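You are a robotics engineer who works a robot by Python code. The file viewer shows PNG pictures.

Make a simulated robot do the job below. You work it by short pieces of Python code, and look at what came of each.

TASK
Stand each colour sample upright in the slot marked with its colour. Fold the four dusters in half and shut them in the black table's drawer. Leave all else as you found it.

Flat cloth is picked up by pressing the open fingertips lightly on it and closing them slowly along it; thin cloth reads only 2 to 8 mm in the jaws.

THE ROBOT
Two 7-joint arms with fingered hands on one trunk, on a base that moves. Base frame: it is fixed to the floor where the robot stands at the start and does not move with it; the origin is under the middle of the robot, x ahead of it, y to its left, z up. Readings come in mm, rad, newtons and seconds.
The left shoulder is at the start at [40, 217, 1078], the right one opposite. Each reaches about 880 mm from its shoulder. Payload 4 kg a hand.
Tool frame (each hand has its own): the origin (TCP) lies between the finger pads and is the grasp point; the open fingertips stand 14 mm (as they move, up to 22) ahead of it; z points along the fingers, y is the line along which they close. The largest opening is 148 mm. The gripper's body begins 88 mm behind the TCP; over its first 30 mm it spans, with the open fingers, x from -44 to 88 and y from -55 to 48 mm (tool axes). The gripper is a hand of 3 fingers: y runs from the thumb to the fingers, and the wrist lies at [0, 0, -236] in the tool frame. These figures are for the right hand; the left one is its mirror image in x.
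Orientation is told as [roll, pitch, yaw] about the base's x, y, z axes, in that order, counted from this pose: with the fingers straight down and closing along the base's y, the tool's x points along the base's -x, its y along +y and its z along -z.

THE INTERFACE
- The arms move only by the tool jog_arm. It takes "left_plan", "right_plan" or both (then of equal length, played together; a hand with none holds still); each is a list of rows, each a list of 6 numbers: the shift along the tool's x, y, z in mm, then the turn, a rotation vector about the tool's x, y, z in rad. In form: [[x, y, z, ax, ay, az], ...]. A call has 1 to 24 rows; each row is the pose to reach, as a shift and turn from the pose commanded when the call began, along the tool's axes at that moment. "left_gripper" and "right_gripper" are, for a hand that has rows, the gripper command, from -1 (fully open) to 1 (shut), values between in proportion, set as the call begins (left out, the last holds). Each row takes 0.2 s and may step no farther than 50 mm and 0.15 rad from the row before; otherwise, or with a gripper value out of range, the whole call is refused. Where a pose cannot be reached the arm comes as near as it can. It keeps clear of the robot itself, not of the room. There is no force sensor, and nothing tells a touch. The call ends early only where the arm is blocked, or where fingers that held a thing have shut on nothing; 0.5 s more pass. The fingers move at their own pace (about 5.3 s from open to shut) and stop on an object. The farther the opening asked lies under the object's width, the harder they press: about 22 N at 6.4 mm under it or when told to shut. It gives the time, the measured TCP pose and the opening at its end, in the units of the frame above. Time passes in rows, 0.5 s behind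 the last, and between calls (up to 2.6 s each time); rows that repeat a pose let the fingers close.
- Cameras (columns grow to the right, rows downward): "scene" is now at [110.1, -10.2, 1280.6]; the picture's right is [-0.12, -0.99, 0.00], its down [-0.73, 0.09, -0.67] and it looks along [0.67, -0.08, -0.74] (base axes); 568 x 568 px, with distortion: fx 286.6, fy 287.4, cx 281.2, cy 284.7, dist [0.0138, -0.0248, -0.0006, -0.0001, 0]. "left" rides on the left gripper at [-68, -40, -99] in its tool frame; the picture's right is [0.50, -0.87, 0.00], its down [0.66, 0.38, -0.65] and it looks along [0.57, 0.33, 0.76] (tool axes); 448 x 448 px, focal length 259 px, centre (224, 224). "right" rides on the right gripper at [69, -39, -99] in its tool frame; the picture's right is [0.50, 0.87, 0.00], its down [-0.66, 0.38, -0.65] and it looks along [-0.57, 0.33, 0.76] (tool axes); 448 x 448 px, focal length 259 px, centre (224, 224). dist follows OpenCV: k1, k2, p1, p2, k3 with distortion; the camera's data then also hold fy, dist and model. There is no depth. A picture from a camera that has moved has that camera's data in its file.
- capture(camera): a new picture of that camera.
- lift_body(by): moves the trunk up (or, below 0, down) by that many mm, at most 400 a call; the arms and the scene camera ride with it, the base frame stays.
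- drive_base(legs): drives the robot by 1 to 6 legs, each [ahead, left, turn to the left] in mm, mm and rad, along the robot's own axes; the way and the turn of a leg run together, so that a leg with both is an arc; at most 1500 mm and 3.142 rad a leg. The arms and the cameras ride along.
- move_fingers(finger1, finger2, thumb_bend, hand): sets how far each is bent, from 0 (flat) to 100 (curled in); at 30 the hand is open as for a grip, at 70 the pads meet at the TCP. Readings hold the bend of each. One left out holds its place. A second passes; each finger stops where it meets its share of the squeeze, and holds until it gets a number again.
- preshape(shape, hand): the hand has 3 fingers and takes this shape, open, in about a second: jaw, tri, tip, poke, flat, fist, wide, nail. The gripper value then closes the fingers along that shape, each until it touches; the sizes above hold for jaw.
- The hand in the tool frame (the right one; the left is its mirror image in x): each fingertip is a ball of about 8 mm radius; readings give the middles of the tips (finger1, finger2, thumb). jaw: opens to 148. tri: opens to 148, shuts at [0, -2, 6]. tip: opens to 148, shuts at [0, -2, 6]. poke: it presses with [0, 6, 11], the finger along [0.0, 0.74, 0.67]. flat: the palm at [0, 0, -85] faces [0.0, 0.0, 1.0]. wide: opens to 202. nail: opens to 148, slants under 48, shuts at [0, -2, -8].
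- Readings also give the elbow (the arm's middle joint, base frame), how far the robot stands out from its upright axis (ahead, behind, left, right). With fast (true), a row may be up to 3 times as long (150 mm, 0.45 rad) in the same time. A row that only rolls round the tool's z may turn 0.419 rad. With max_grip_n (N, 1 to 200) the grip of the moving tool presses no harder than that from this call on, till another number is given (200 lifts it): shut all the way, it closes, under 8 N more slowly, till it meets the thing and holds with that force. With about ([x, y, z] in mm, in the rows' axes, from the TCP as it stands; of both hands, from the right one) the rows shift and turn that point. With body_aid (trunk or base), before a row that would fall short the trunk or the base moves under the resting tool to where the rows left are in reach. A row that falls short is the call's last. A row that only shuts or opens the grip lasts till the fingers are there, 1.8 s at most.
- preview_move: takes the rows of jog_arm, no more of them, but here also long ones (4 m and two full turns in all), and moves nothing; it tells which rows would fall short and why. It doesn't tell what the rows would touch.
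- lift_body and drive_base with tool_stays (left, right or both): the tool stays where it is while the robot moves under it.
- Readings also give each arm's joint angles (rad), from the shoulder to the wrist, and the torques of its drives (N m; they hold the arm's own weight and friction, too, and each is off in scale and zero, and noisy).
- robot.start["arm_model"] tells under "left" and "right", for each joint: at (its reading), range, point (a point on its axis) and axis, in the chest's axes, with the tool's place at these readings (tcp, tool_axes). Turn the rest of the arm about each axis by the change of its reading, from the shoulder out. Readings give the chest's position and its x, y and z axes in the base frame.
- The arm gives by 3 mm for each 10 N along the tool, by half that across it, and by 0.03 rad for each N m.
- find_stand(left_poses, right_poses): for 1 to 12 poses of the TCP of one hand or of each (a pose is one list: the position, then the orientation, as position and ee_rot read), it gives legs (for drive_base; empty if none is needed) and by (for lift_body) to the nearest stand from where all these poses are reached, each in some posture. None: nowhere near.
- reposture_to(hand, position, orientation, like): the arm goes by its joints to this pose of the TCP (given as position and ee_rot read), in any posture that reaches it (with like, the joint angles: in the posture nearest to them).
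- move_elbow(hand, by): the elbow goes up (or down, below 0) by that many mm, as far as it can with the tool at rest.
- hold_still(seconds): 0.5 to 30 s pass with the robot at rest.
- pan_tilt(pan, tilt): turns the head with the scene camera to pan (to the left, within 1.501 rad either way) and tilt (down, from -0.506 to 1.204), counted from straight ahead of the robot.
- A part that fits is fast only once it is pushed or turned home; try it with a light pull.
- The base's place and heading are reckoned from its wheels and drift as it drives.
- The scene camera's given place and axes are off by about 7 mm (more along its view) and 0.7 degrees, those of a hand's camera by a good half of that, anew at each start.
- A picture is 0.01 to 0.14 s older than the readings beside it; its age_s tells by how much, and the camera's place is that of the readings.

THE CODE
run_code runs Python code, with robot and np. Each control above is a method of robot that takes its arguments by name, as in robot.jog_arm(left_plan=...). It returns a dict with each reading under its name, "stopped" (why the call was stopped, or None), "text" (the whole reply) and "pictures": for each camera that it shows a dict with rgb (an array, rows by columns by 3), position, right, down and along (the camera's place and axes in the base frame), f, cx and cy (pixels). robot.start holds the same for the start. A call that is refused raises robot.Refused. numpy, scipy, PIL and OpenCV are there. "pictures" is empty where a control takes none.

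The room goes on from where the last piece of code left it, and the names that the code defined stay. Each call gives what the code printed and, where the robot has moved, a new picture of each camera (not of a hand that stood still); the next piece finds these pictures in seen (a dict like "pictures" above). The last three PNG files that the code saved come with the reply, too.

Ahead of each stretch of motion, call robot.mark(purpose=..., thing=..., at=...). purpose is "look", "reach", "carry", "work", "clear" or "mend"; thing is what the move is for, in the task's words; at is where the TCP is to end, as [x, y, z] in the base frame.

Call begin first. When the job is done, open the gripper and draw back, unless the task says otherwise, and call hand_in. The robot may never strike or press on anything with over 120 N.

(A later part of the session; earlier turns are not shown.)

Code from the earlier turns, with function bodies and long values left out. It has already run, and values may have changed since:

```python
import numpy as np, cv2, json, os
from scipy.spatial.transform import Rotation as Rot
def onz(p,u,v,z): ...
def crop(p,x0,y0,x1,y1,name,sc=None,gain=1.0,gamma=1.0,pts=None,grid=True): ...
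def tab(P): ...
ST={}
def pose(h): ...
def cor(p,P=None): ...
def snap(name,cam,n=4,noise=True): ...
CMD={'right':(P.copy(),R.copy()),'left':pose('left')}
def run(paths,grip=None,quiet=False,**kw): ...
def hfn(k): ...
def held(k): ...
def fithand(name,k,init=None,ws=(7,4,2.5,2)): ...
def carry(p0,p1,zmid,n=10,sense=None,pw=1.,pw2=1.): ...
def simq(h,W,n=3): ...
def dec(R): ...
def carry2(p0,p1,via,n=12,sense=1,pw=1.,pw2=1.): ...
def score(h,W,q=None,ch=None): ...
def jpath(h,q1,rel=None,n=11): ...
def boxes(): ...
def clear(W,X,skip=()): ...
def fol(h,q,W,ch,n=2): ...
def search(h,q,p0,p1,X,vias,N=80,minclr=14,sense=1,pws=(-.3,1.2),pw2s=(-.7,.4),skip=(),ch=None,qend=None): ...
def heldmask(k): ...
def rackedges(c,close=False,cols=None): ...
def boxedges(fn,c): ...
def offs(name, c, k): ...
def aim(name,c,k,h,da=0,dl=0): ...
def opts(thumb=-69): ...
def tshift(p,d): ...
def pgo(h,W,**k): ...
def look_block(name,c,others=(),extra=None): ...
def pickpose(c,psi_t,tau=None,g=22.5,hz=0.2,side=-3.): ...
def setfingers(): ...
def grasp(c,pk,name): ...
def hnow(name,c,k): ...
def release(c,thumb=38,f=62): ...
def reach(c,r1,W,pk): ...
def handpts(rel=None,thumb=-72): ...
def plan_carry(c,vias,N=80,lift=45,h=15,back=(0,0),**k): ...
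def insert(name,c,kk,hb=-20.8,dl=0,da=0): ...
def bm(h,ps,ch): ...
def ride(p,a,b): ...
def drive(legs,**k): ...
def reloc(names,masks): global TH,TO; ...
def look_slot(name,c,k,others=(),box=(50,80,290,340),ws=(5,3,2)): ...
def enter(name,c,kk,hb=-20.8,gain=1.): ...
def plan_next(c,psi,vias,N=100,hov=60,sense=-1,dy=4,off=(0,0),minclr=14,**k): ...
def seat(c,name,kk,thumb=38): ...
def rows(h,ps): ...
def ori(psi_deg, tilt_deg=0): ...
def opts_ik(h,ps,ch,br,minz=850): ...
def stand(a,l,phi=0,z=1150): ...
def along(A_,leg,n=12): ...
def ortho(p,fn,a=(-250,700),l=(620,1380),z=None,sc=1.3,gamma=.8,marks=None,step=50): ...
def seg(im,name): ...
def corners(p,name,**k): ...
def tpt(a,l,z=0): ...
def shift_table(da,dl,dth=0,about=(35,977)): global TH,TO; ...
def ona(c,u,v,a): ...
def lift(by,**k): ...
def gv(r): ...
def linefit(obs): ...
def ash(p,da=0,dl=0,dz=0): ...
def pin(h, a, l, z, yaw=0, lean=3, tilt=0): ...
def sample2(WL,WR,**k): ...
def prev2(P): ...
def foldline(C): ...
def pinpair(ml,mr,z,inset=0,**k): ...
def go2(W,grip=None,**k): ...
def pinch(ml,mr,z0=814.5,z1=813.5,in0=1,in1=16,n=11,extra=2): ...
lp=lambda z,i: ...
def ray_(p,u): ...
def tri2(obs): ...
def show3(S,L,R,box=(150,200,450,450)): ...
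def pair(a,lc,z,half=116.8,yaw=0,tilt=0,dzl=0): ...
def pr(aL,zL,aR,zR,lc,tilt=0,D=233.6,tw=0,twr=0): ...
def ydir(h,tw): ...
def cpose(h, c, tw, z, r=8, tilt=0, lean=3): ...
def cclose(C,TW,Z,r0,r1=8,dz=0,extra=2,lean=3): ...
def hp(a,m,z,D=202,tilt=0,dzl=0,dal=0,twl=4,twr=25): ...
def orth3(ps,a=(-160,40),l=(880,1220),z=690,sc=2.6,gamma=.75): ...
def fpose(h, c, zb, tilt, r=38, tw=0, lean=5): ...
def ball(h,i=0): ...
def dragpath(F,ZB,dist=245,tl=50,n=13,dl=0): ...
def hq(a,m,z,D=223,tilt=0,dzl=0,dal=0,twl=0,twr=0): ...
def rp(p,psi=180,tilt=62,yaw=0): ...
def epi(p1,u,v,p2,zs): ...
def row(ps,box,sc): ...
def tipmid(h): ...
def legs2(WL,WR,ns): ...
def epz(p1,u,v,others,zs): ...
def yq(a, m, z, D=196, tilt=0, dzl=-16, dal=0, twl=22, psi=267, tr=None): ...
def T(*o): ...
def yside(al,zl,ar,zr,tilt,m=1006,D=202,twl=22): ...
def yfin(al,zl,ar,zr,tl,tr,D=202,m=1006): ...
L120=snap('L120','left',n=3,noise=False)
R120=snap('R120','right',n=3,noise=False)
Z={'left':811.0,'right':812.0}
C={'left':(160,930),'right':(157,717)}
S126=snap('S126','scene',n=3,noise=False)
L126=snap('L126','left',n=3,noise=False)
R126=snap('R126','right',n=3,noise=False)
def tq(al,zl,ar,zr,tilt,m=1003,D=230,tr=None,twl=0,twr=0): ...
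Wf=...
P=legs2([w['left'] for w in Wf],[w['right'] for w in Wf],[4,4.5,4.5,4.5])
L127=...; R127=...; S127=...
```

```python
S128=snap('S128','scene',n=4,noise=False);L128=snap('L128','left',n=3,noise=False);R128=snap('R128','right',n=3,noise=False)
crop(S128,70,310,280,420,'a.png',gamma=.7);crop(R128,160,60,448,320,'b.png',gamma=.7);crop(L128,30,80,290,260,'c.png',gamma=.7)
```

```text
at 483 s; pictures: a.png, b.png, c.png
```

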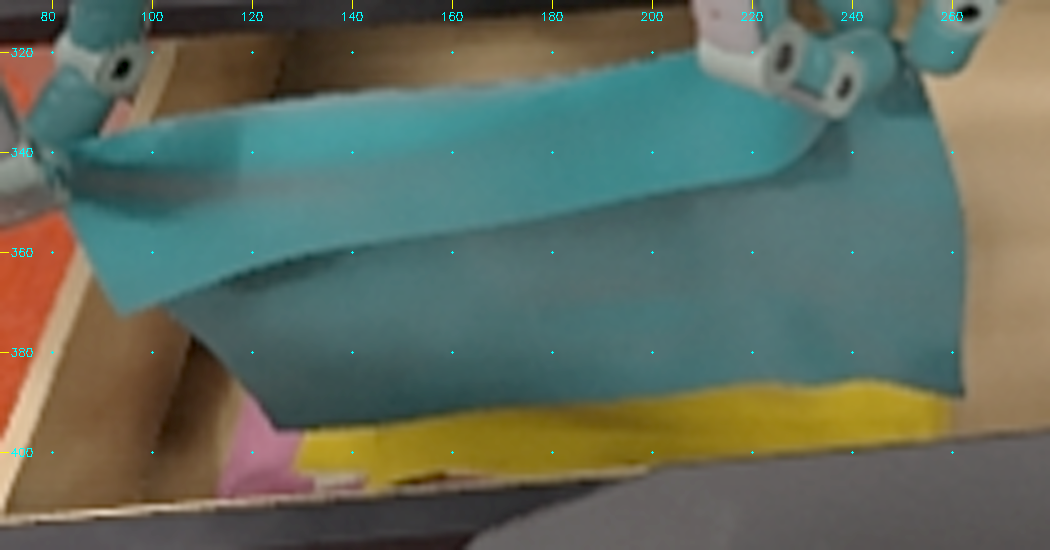

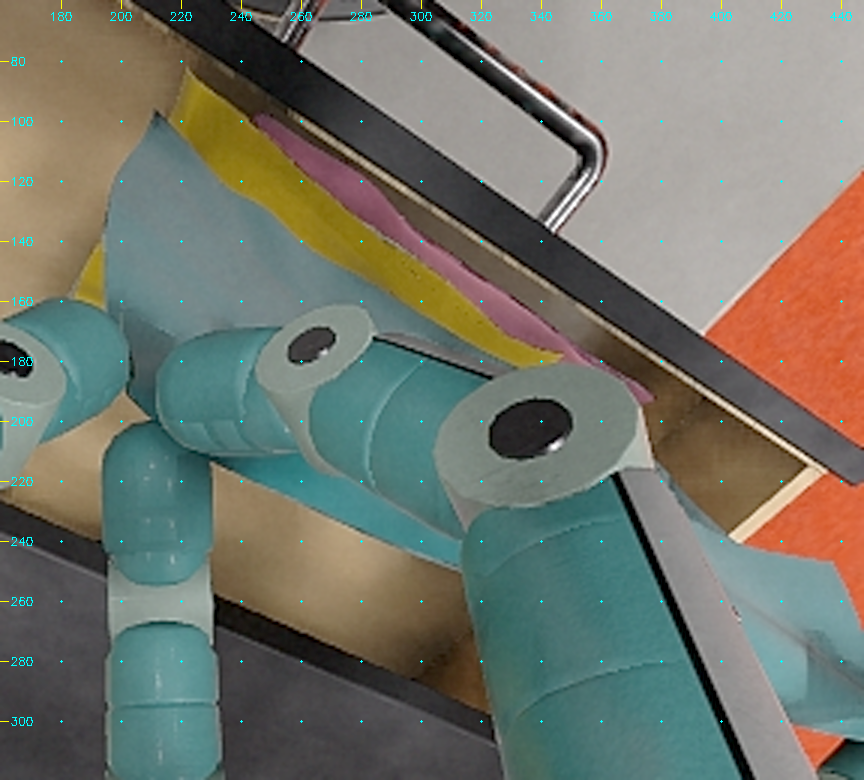

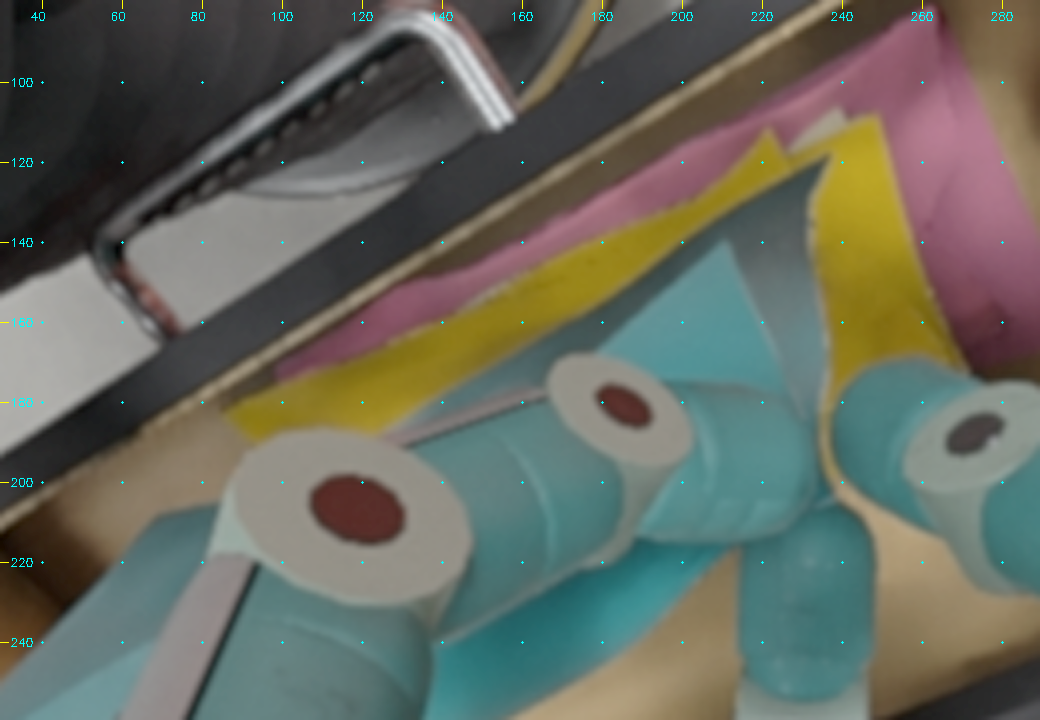

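```python
T((S128,125,395),(L128,237,118))
T((S128,262.3,389),(R128,211.5,96),(L128,68,209))
T((S128,94,372.5),(L128,211,139),(R128,437,247))
T((S128,255.5,333),(R128,200,162))
T((S128,228,343.5),(R128,290,170))
```

```text
[-124. 1131.  743.] [array([-0.2,  0.3]), array([0. , 0.6])]
[-135.  873.  743.] [array([-0. ,  0.5]), array([-0.1,  0.5]), array([-0.1,  0.3])]
[-143. 1119.  877.] [array([-1.5,  0.9]), array([-0.8,  1.9]), array([-1.4, -0.1])]
[-121.  875.  921.] [array([-1.1, -0.2]), array([-2. , -1.9])]
[-151.  911.  951.] [array([-1.8, -1.4]), array([-2.2, -5.8])]
at 483 s; pictures: none, as the robot has not moved
```

```python
Wf=[tq(-147,918,-145,944,-10),tq(-147,899,-145,925,-10),tq(-138,887,-137,913,-8),tq(-105,861,-105,887,0),tq(-55,818,-55,844,8)]
P=legs2([w['left'] for w in Wf],[w['right'] for w in Wf],[2.2,1.6,1.3,2.3,3])
W2=[tq(-17,782,-17,808,16),tq(-40,780,-45,800,-8),tq(-62,775,-85,778,-30,tr=-38),tq(-62,725,-75,725,-28,tr=-30),tq(-85,722,-108,722,-20)]
for h in P: print(h,score(h,P[h]+[w[h] for w in W2]))
print(prev2({h:P[h][::2]+[w[h] for w in W2] for h in P}))
if prev2(P):
    robot.mark(purpose='work',thing='teal duster',at=Wf[-1]['right'][0].tolist())
    run(P)
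    S129=snap('S129','scene',n=3,noise=False);L129=snap('L129','left',n=3,noise=False);R129=snap('R129','right',n=3,noise=False)
    show3(S129,L129,R129,box=(70,290,300,430))
```

```text
left {'err': np.float64(0.1), 'q2max': np.float64(1.01), 'marg': np.float64(0.17), 'q6': (np.float64(1.6), np.float64(2.06)), 'end': array([ 1.49,  0.82, -1.9 ,  1.87, -1.99,  1.72,  2.05]), 'elbz': 1045}
right {'err': np.float64(0.1), 'q2max': np.float64(0.1), 'marg': np.float64(0.06), 'q6': (np.float64(-1.92), np.float64(-1.01)), 'end': array([ 1.46,  0.1 , -1.87,  1.64,  2.27, -1.58,  0.37]), 'elbz': 1016}
True
left t 485.4 pos [654.7, -12.3, 816.7] err [ 0.024 -0.332  1.332  0.003 -0.004  0.002] w 2.9 q [ 1.68  0.99 -1.8   2.29 -2.3   1.72  2.36] chestz 1077.3
right t 485.4 pos [681.7, -239.6, 843.5] err [-0.302  0.041  0.546  0.006 -0.001  0.003] w 6.0 q [ 2.13 -0.05 -2.18  1.95  2.09 -1.06  0.5 ] chestz 1077.3
at 486 s; pictures: scene, right, left, a.png, b.png
```

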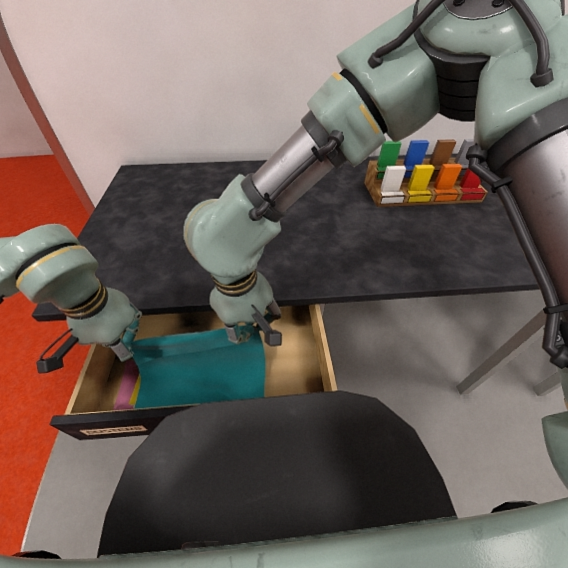

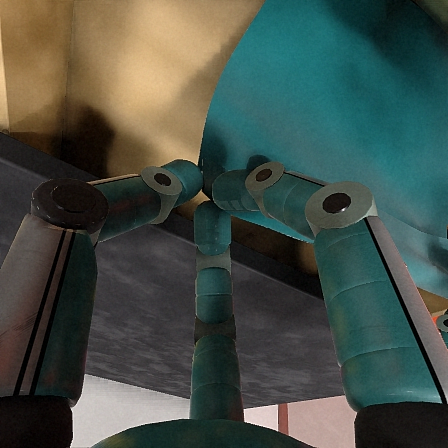

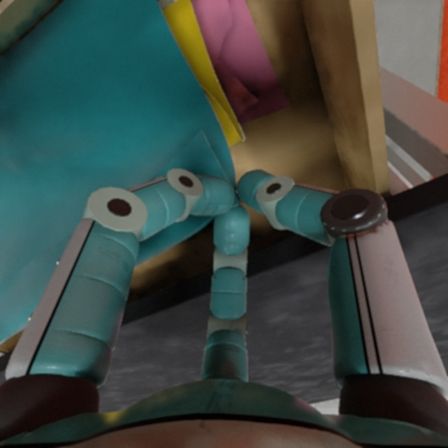

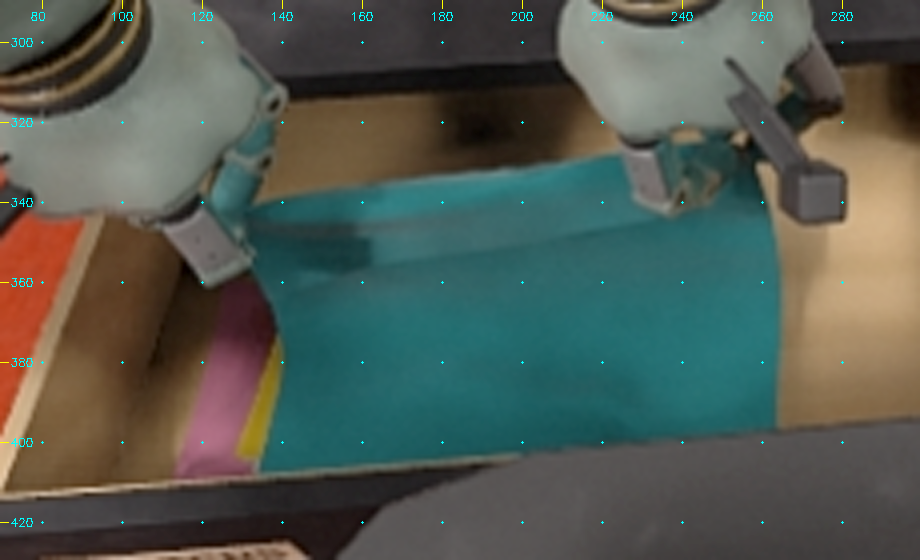

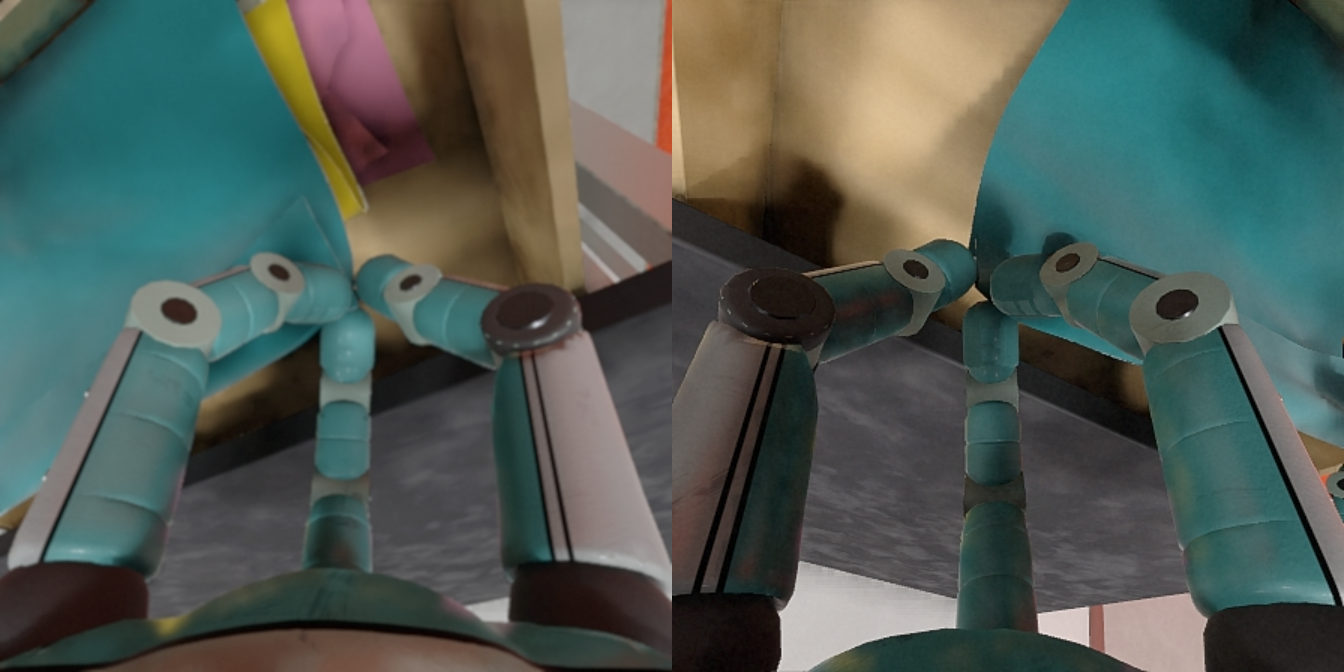

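```python
crop(L129,0,0,260,200,'a.png',gamma=.6);crop(R129,180,0,448,260,'b.png',gamma=.6)
T((S129,140,363),(L129,202,131))
for u,v in ((0,58),(30,32),(60,5)):print(np.round(tab(onz(cor(L129),u,v,700))))
for u,v in ((420,5),(445,30)):print(np.round(tab(onz(cor(R129),u,v,700))))
```

```text
[ -62. 1117.  745.] [array([-0.1,  0.8]), array([1. , 2.3])]
[-155. 1025.  700.]
[-154. 1053.  700.]
[-153. 1080.  700.]
[-159.  958.  700.]
[-159.  984.  700.]
at 486 s; pictures: a.png, b.png
```

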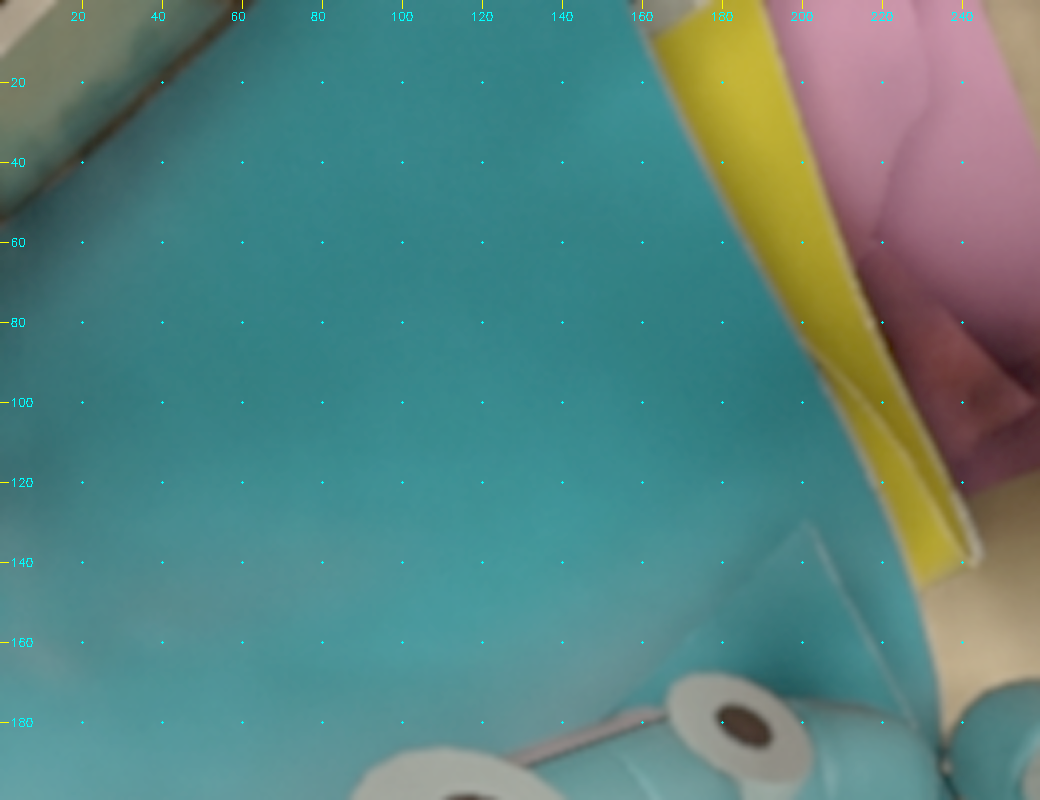

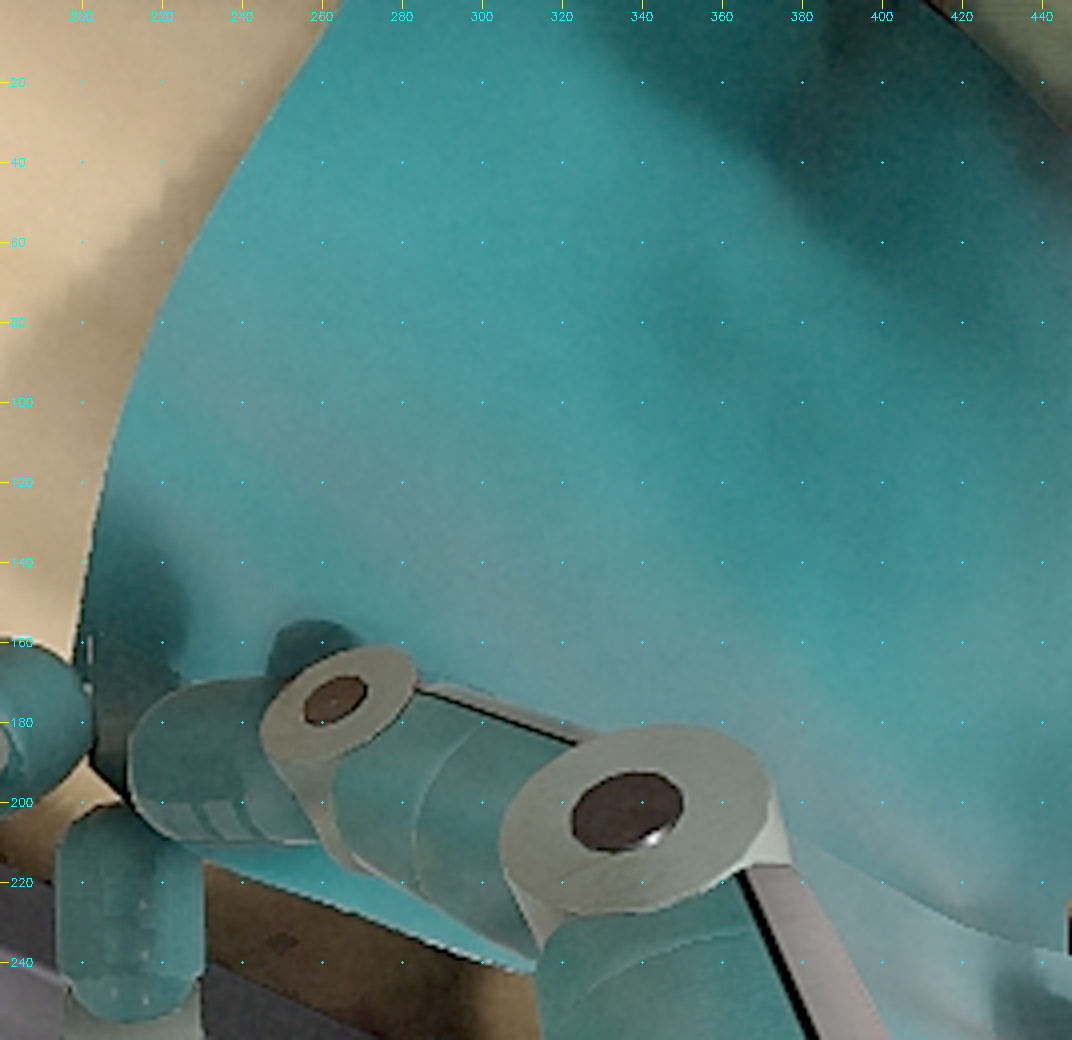

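```python
Wf=[tq(-33,796,-33,820,6),tq(-24,784,-24,806,2),tq(-41,783,-54,797,-14,tr=-17),tq(-60,777,-88,770,-30,tr=-38)]
P=legs2([w['left'] for w in Wf],[w['right'] for w in Wf],[1.8,1.5,2.8,2.9])
for h in P:
    W=[CMD[h]]+P[h];print(h,len(W),max(np.linalg.norm(W[i+1][0]-W[i][0]) for i in range(len(W)-1)),max(Rot.from_matrix(W[i][1].T@W[i+1][1]).magnitude() for i in range(len(W)-1)))
if prev2(P):
    robot.mark(purpose='work',thing='teal duster',at=Wf[-1]['right'][0].tolist())
    run(P)
    S130=snap('S130','scene',n=3,noise=False);L130=snap('L130','left',n=3,noise=False);R130=snap('R130','right',n=3,noise=False)
    show3(S130,L130,R130,box=(90,290,300,430))
```

```text
left 11 16.926896219751157 0.10787613675620492
right 11 17.735466286164755 0.13344910916558417
left t 488.4 pos [649.2, -13.6, 776.2] err [ 0.047  0.124  0.892  0.001 -0.     0.005] w 2.9 q [ 1.59  0.74 -1.92  1.67 -1.85  1.96  1.78] chestz 1077.6
right t 488.4 pos [649.1, -242.9, 769.6] err [-0.73   0.387 -0.079  0.001 -0.005  0.001] w 6.0 q [ 1.54  0.02 -1.94  1.31  2.81 -1.79  0.11] chestz 1077.6
at 489 s; pictures: scene, right, left, a.png, b.png
```

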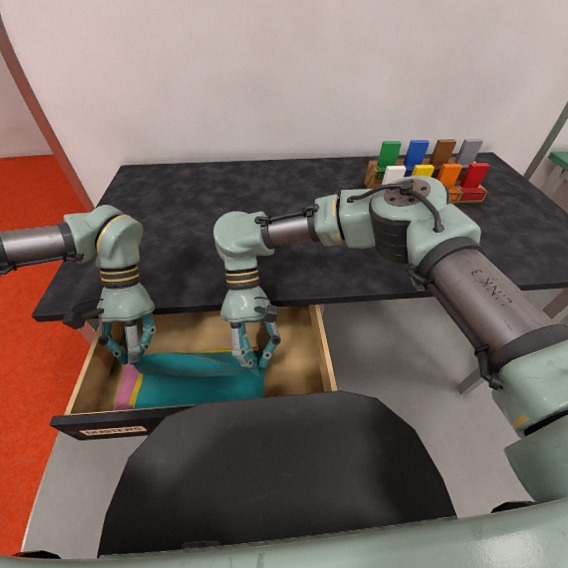

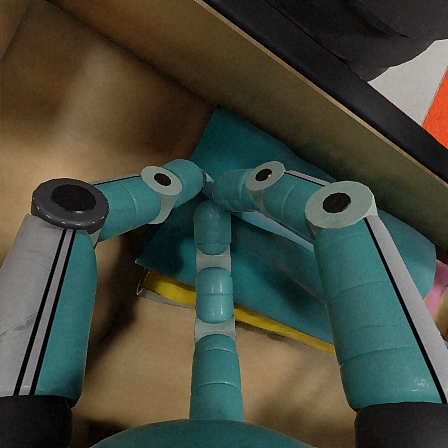

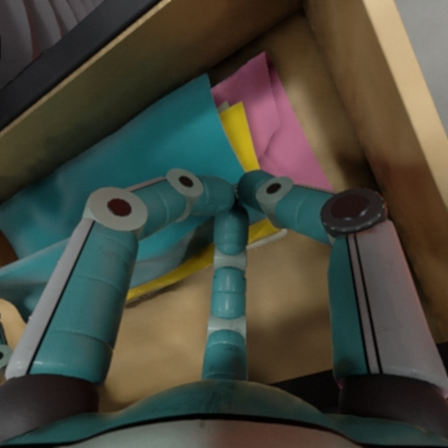

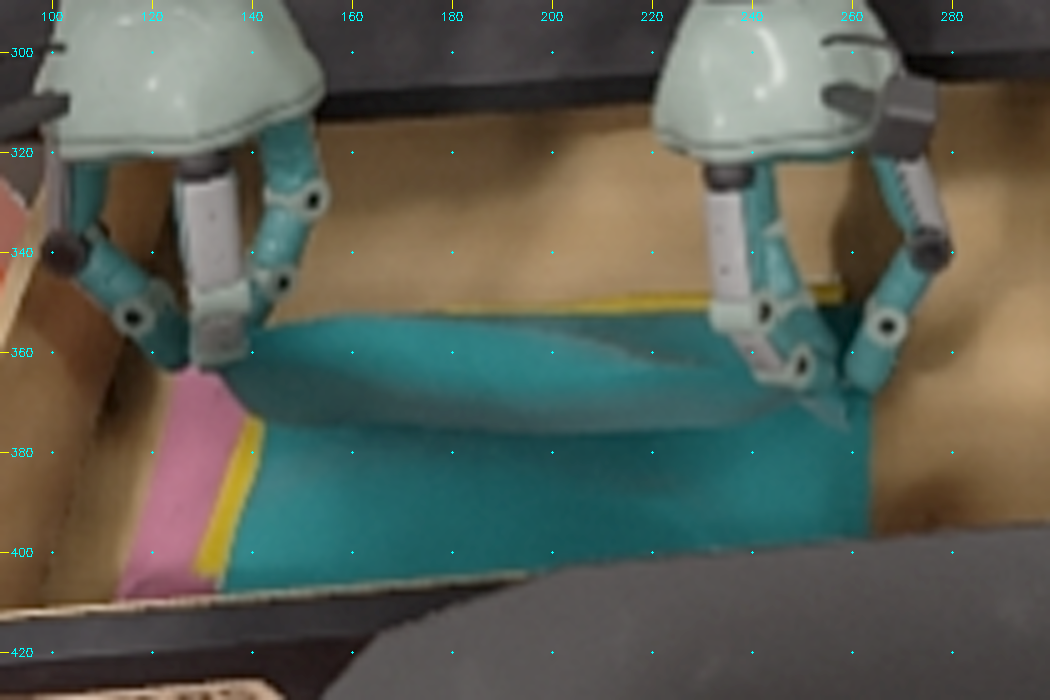

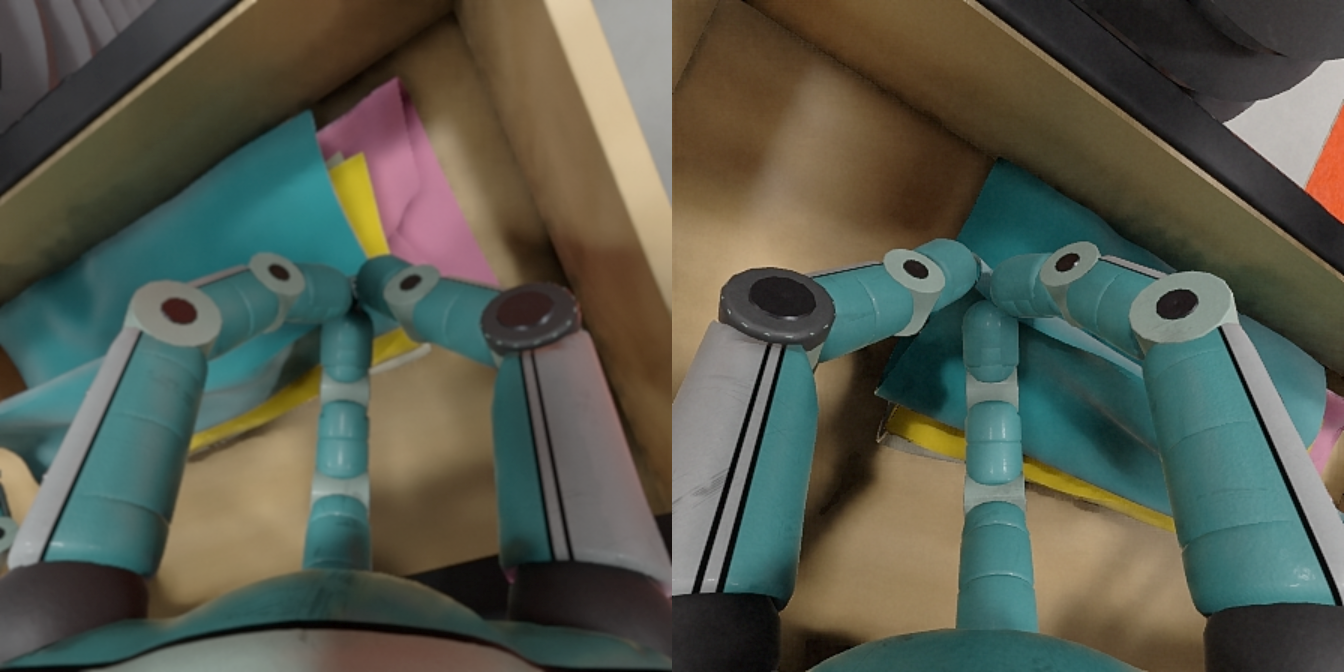

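```python
S131=snap('S131','scene',n=8,noise=False);L131=snap('L131','left',n=4,noise=False);R131=snap('R131','right',n=4,noise=False)
crop(S131,115,335,280,400,'a.png',gamma=.8,gain=1.5)
crop(L131,0,120,300,340,'b.png',gamma=.8,gain=1.5)
crop(R131,120,130,448,370,'c.png',gamma=.8,gain=1.8)
for u,v in ((141,373),(160,374),(200,376),(240,374),(259,375)):
    print(u,v);epz(S131,u,v,[L131,R131],[712,725,740,755])
print('fold',[np.round(tab(onz(cor(R131),u,v,714))) for u,v in ((136,262),(195,285),(330,340))],[np.round(tab(onz(cor(L131),u,v,716))) for u,v in ((128,289),(213,245))])
```

```text
141 373
712 [ -65. 1125.  712.] [array([248., 187.]), array([413., 333.])]
725 [ -72. 1119.  725.] [array([233., 184.]), array([426., 332.])]
740 [ -79. 1112.  740.] [array([213., 180.]), array([443., 330.])]
755 [ -86. 1105.  755.] [array([189., 176.]), array([462., 328.])]
160 374
712 [ -71. 1085.  712.] [array([197., 204.]), array([387., 314.])]
725 [ -77. 1080.  725.] [array([181., 202.]), array([399., 312.])]
740 [ -84. 1074.  740.] [array([160., 200.]), array([415., 310.])]
755 [ -92. 1068.  755.] [array([135., 197.]), array([434., 307.])]
200 376
712 [ -82. 1002.  712.] [array([108., 235.]), array([321., 269.])]
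725 [-88. 998. 725.] [array([ 91., 234.]), array([332., 265.])]
740 [-95. 994. 740.] [array([ 68., 233.]), array([347., 259.])]
755 [-102.  991.  755.] [array([ 42., 232.]), array([364., 252.])]
240 374
712 [-85. 919. 712.] [array([ 42., 267.]), array([235., 223.])]
725 [-91. 917. 725.] [array([ 24., 267.]), array([243., 216.])]
740 [-98. 916. 740.] [array([  1., 268.]), array([254., 207.])]
755 [-105.  914.  755.] [array([-25., 268.]), array([267., 195.])]
259 375
712 [-91. 879. 712.] [array([ 12., 277.]), array([188., 191.])]
725 [-97. 879. 725.] [array([ -5., 277.]), array([194., 182.])]
740 [-104.  878.  740.] [array([-28., 278.]), array([202., 169.])]
755 [-110.  877.  755.] [array([-54., 279.]), array([212., 154.])]
fold [array([-36., 868., 714.]), array([-35., 911., 714.]), array([ -32., 1037.,  714.])] [array([-34., 995., 716.]), array([ -38., 1083.,  716.])]
at 489 s; pictures: a.png, b.png, c.png
```

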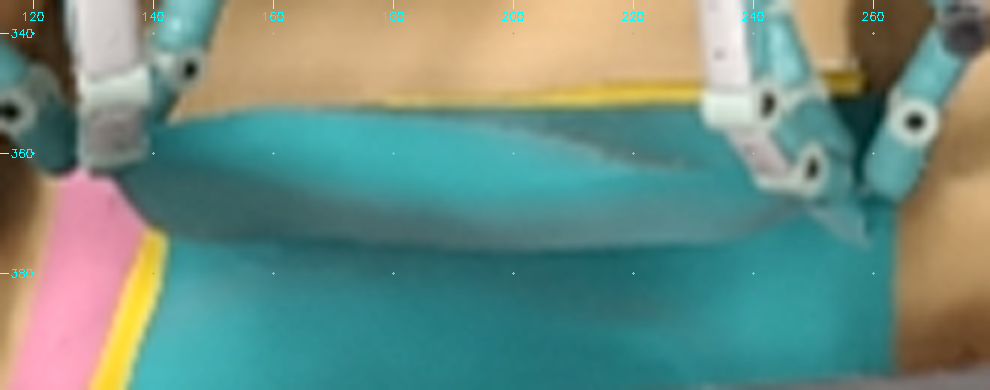

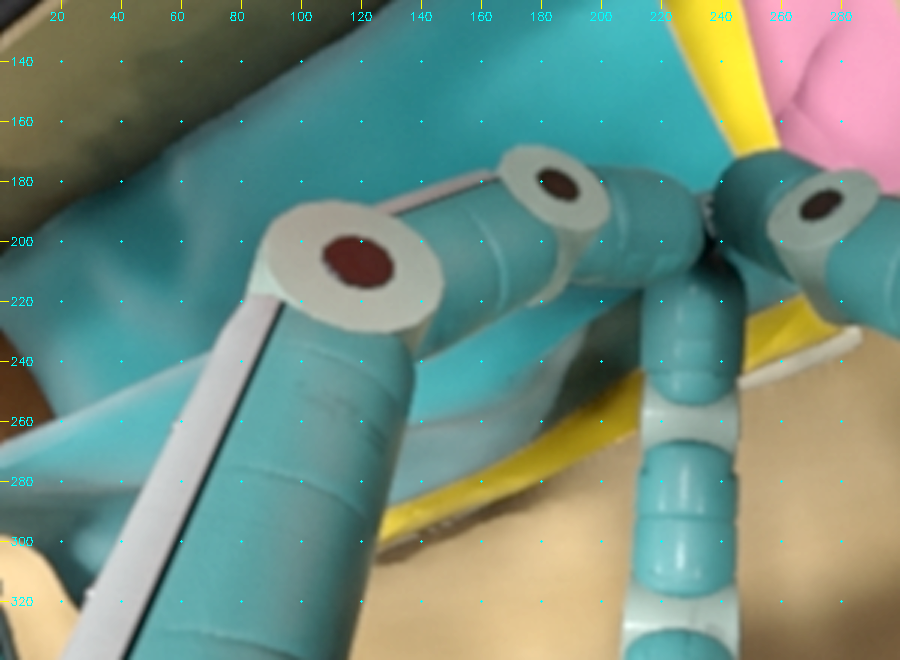

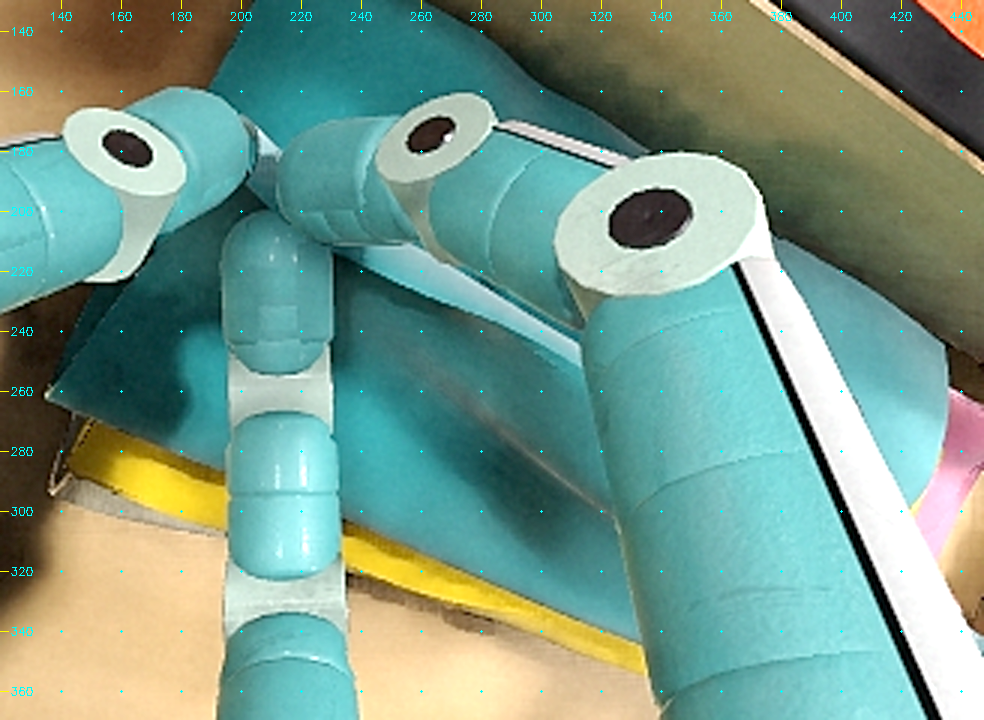

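```python
w=tq(-60,790,-88,771,-36,tr=-38)
robot.mark(purpose='work',thing='teal duster',at=w['left'][0].tolist())
go2([w],v=8,w=.08)
S132=snap('S132','scene',n=6,noise=False);L132=snap('L132','left',n=3,noise=False)
crop(S132,115,335,280,400,'a.png',gamma=.8,gain=1.5)
crop(L132,0,100,300,320,'b.png',gamma=.8,gain=1.5)
```

```text
left t 489.5 pos [649.4, -13.5, 789.1] err [ 0.37  -0.296  0.858  0.008 -0.002  0.001] w 2.9 q [ 1.62  0.69 -1.96  1.57 -1.8   2.07  1.66] chestz 1074.5
right t 489.5 pos [649.4, -242.7, 770.2] err [-1.229  0.213  0.046 -0.    -0.007  0.002] w 6.0 q [ 1.52  0.04 -1.89  1.32  2.79 -1.84  0.16] chestz 1074.5
at 490 s; pictures: scene, left, a.png, b.png
```

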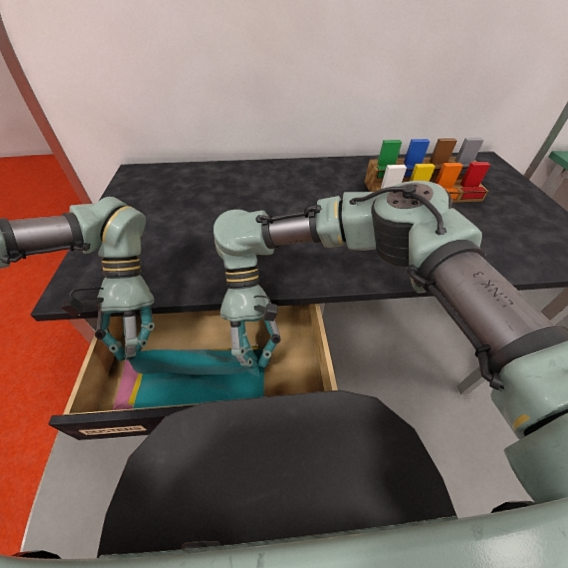

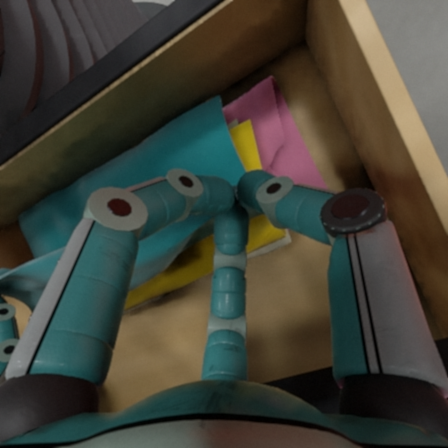

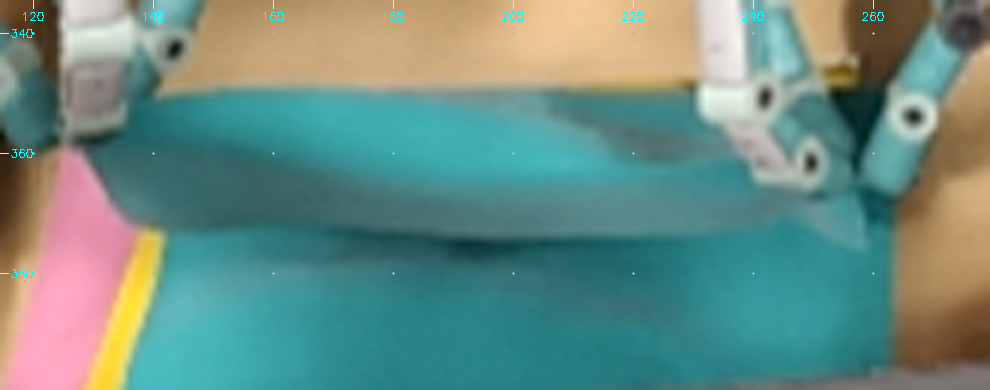

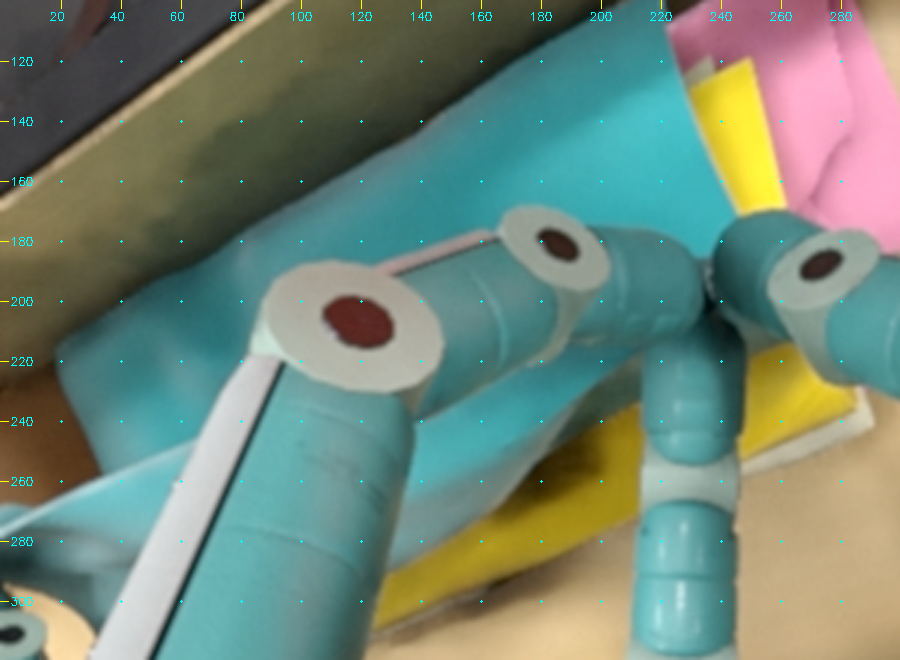

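```python
Wf=[tq(-73,787,-96,764,-22,tr=-26),tq(-64,772,-92,749,-7,tr=-14),tq(-44,751,-80,737,11,tr=-3),tq(-22,731,-66,727,26,tr=6)]
P=legs2([w['left'] for w in Wf],[w['right'] for w in Wf],[2.2,2.2,2.6,2.4])
for h in P:
    W=[CMD[h]]+P[h];print(h,len(W),max(np.linalg.norm(W[i+1][0]-W[i][0]) for i in range(len(W)-1)),max(Rot.from_matrix(W[i][1].T@W[i+1][1]).magnitude() for i in range(len(W)-1)),score(h,P[h]))
if prev2(P):
    robot.mark(purpose='work',thing='teal duster',at=Wf[-1]['left'][0].tolist())
    run(P)
    S133=snap('S133','scene',n=4,noise=False);L133=snap('L133','left',n=3,noise=False);R133=snap('R133','right',n=3,noise=False)
    crop(S133,90,300,290,420,'a.png',gamma=.8,gain=1.4)
    crop(L133,0,0,330,330,'b.png',gamma=.8,gain=1.5)
    crop(R133,120,0,448,330,'c.png',gamma=.8,gain=1.8)
```

```text
left 11 13.040969968971561 0.1283427711008487 {'err': np.float64(2.9), 'q2max': np.float64(0.98), 'marg': np.float64(0.06), 'q6': (np.float64(1.31), np.float64(2.02)), 'end': array([ 1.73,  0.87, -2.32,  2.3 , -2.8 ,  1.31,  2.94]), 'elbz': 1034}
right 11 7.949539038637252 0.10148901347282606 {'err': np.float64(0.0), 'q2max': np.float64(0.09), 'marg': np.float64(0.13), 'q6': (np.float64(-1.79), np.float64(-1.42)), 'end': array([ 1.62,  0.04, -2.02,  1.88,  1.79, -1.43,  0.73]), 'elbz': 1050}
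left t 492.3 pos [687.5, -9.9, 729.9] err [-0.426 -0.288  1.03  -0.003 -0.004 -0.001] w 3.1 q [ 1.65  0.91 -2.23  2.33 -2.86  1.38  2.89] chestz 1076.7
right t 492.3 pos [670.9, -239.9, 726.4] err [-0.549 -0.39   0.679  0.002 -0.001  0.003] w 6.0 q [ 1.63  0.04 -2.03  1.89  1.78 -1.42  0.74] chestz 1076.7
at 492 s; pictures: scene, right, left, a.png, b.png, c.png
```

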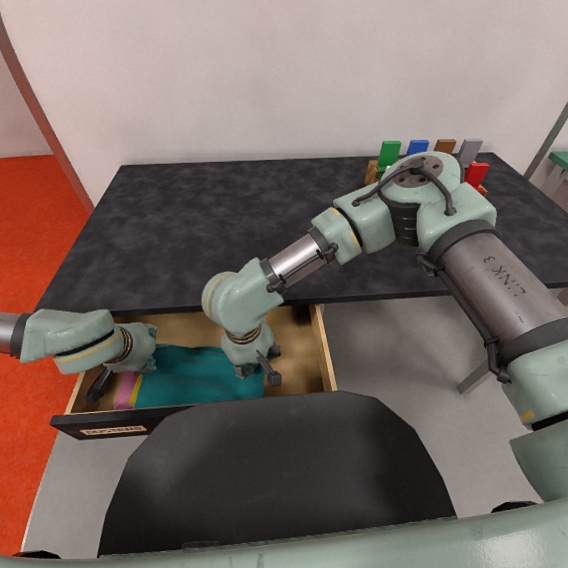

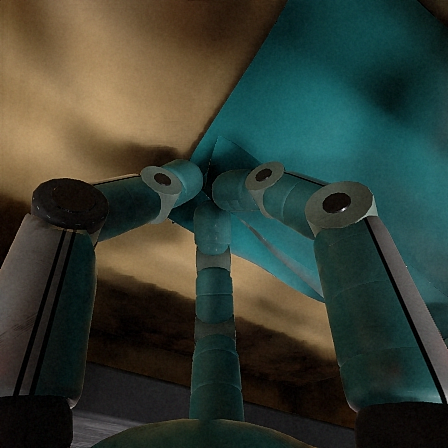

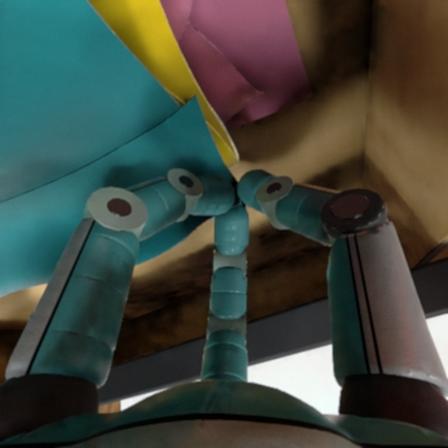

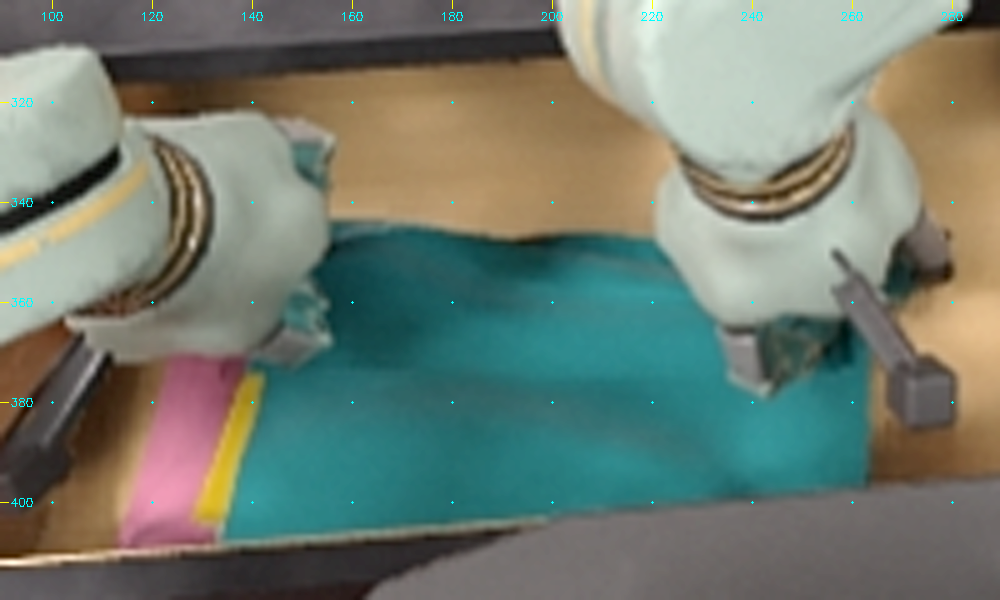

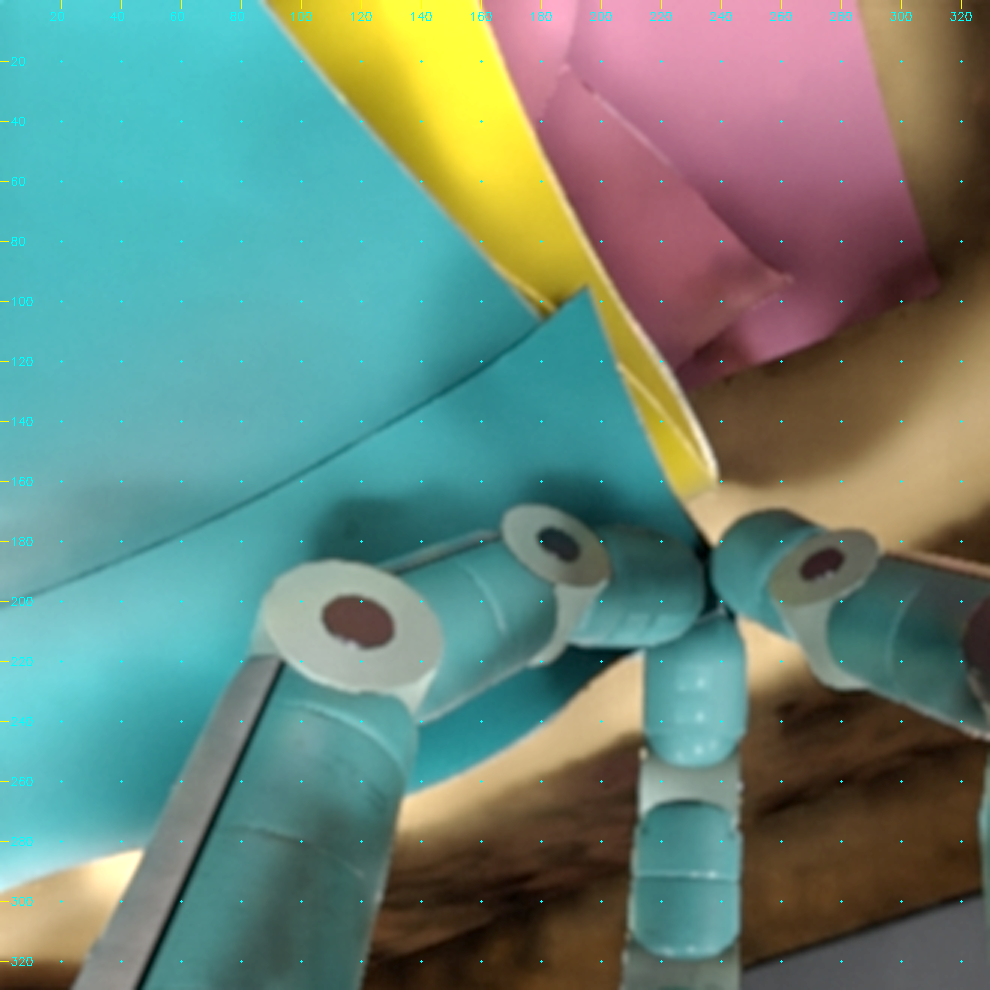

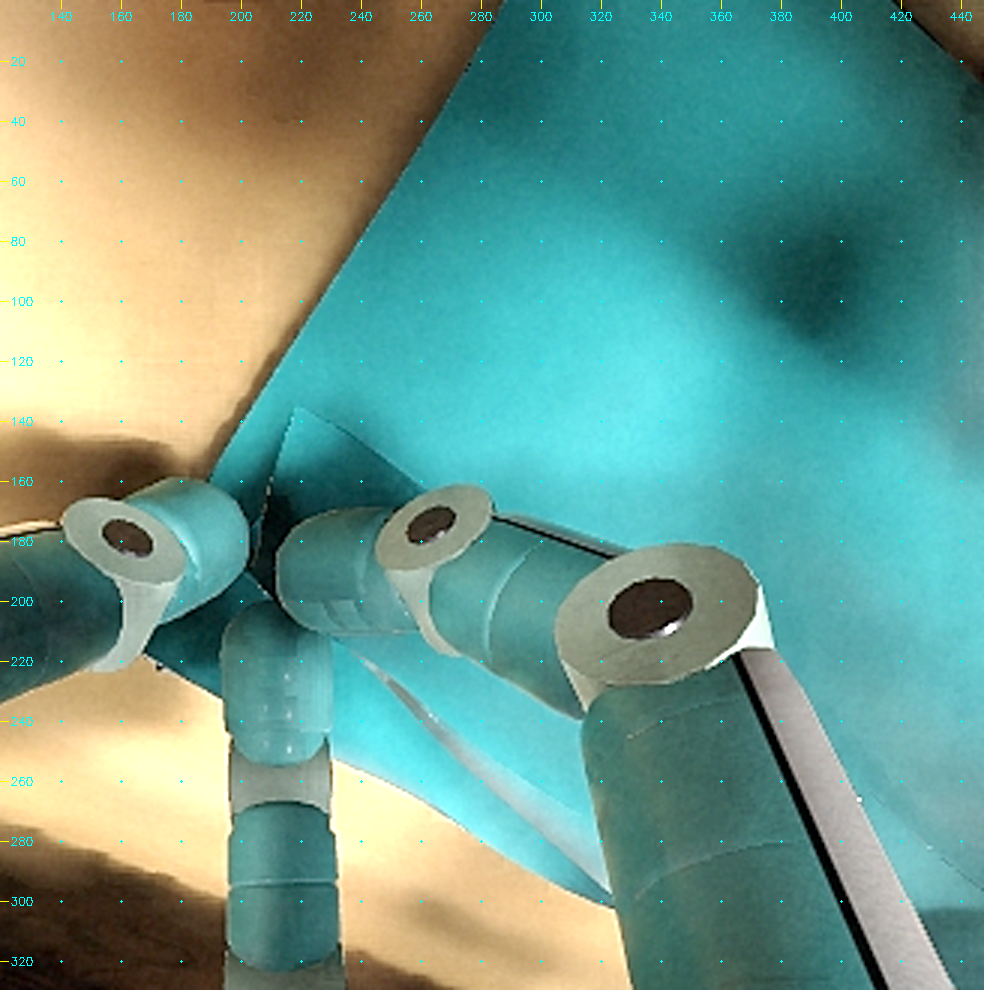

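```python
Wf=[tq(-56,727,-92,723,2,tr=-10)]
P=sample2([w['left'] for w in Wf],[w['right'] for w in Wf],v=10,w=.11)
if prev2(P):
    robot.mark(purpose='work',thing='teal duster',at=Wf[-1]['left'][0].tolist())
    run(P)
    S134=snap('S134','scene',n=4,noise=False);L134=snap('L134','left',n=3,noise=False);R134=snap('R134','right',n=3,noise=False)
    crop(S134,90,300,290,420,'a.png',gamma=.8,gain=1.4)
    crop(L134,0,0,330,330,'b.png',gamma=.8,gain=1.5)
    crop(R134,120,0,448,330,'c.png',gamma=.8,gain=1.6)
```

```text
left t 494.0 pos [653.2, -13.1, 726.3] err [-0.4   -0.438  0.706  0.    -0.002  0.001] w 3.1 q [ 1.64  0.89 -2.08  2.14 -2.25  1.42  2.47] chestz 1076.6
right t 494.0 pos [645.1, -243.2, 722.9] err [-0.614  0.034 -0.008 -0.    -0.005  0.005] w 6.0 q [ 1.57  0.07 -1.97  1.76  2.08 -1.43  0.48] chestz 1076.6
at 494 s; pictures: scene, right, left, a.png, b.png, c.png
```

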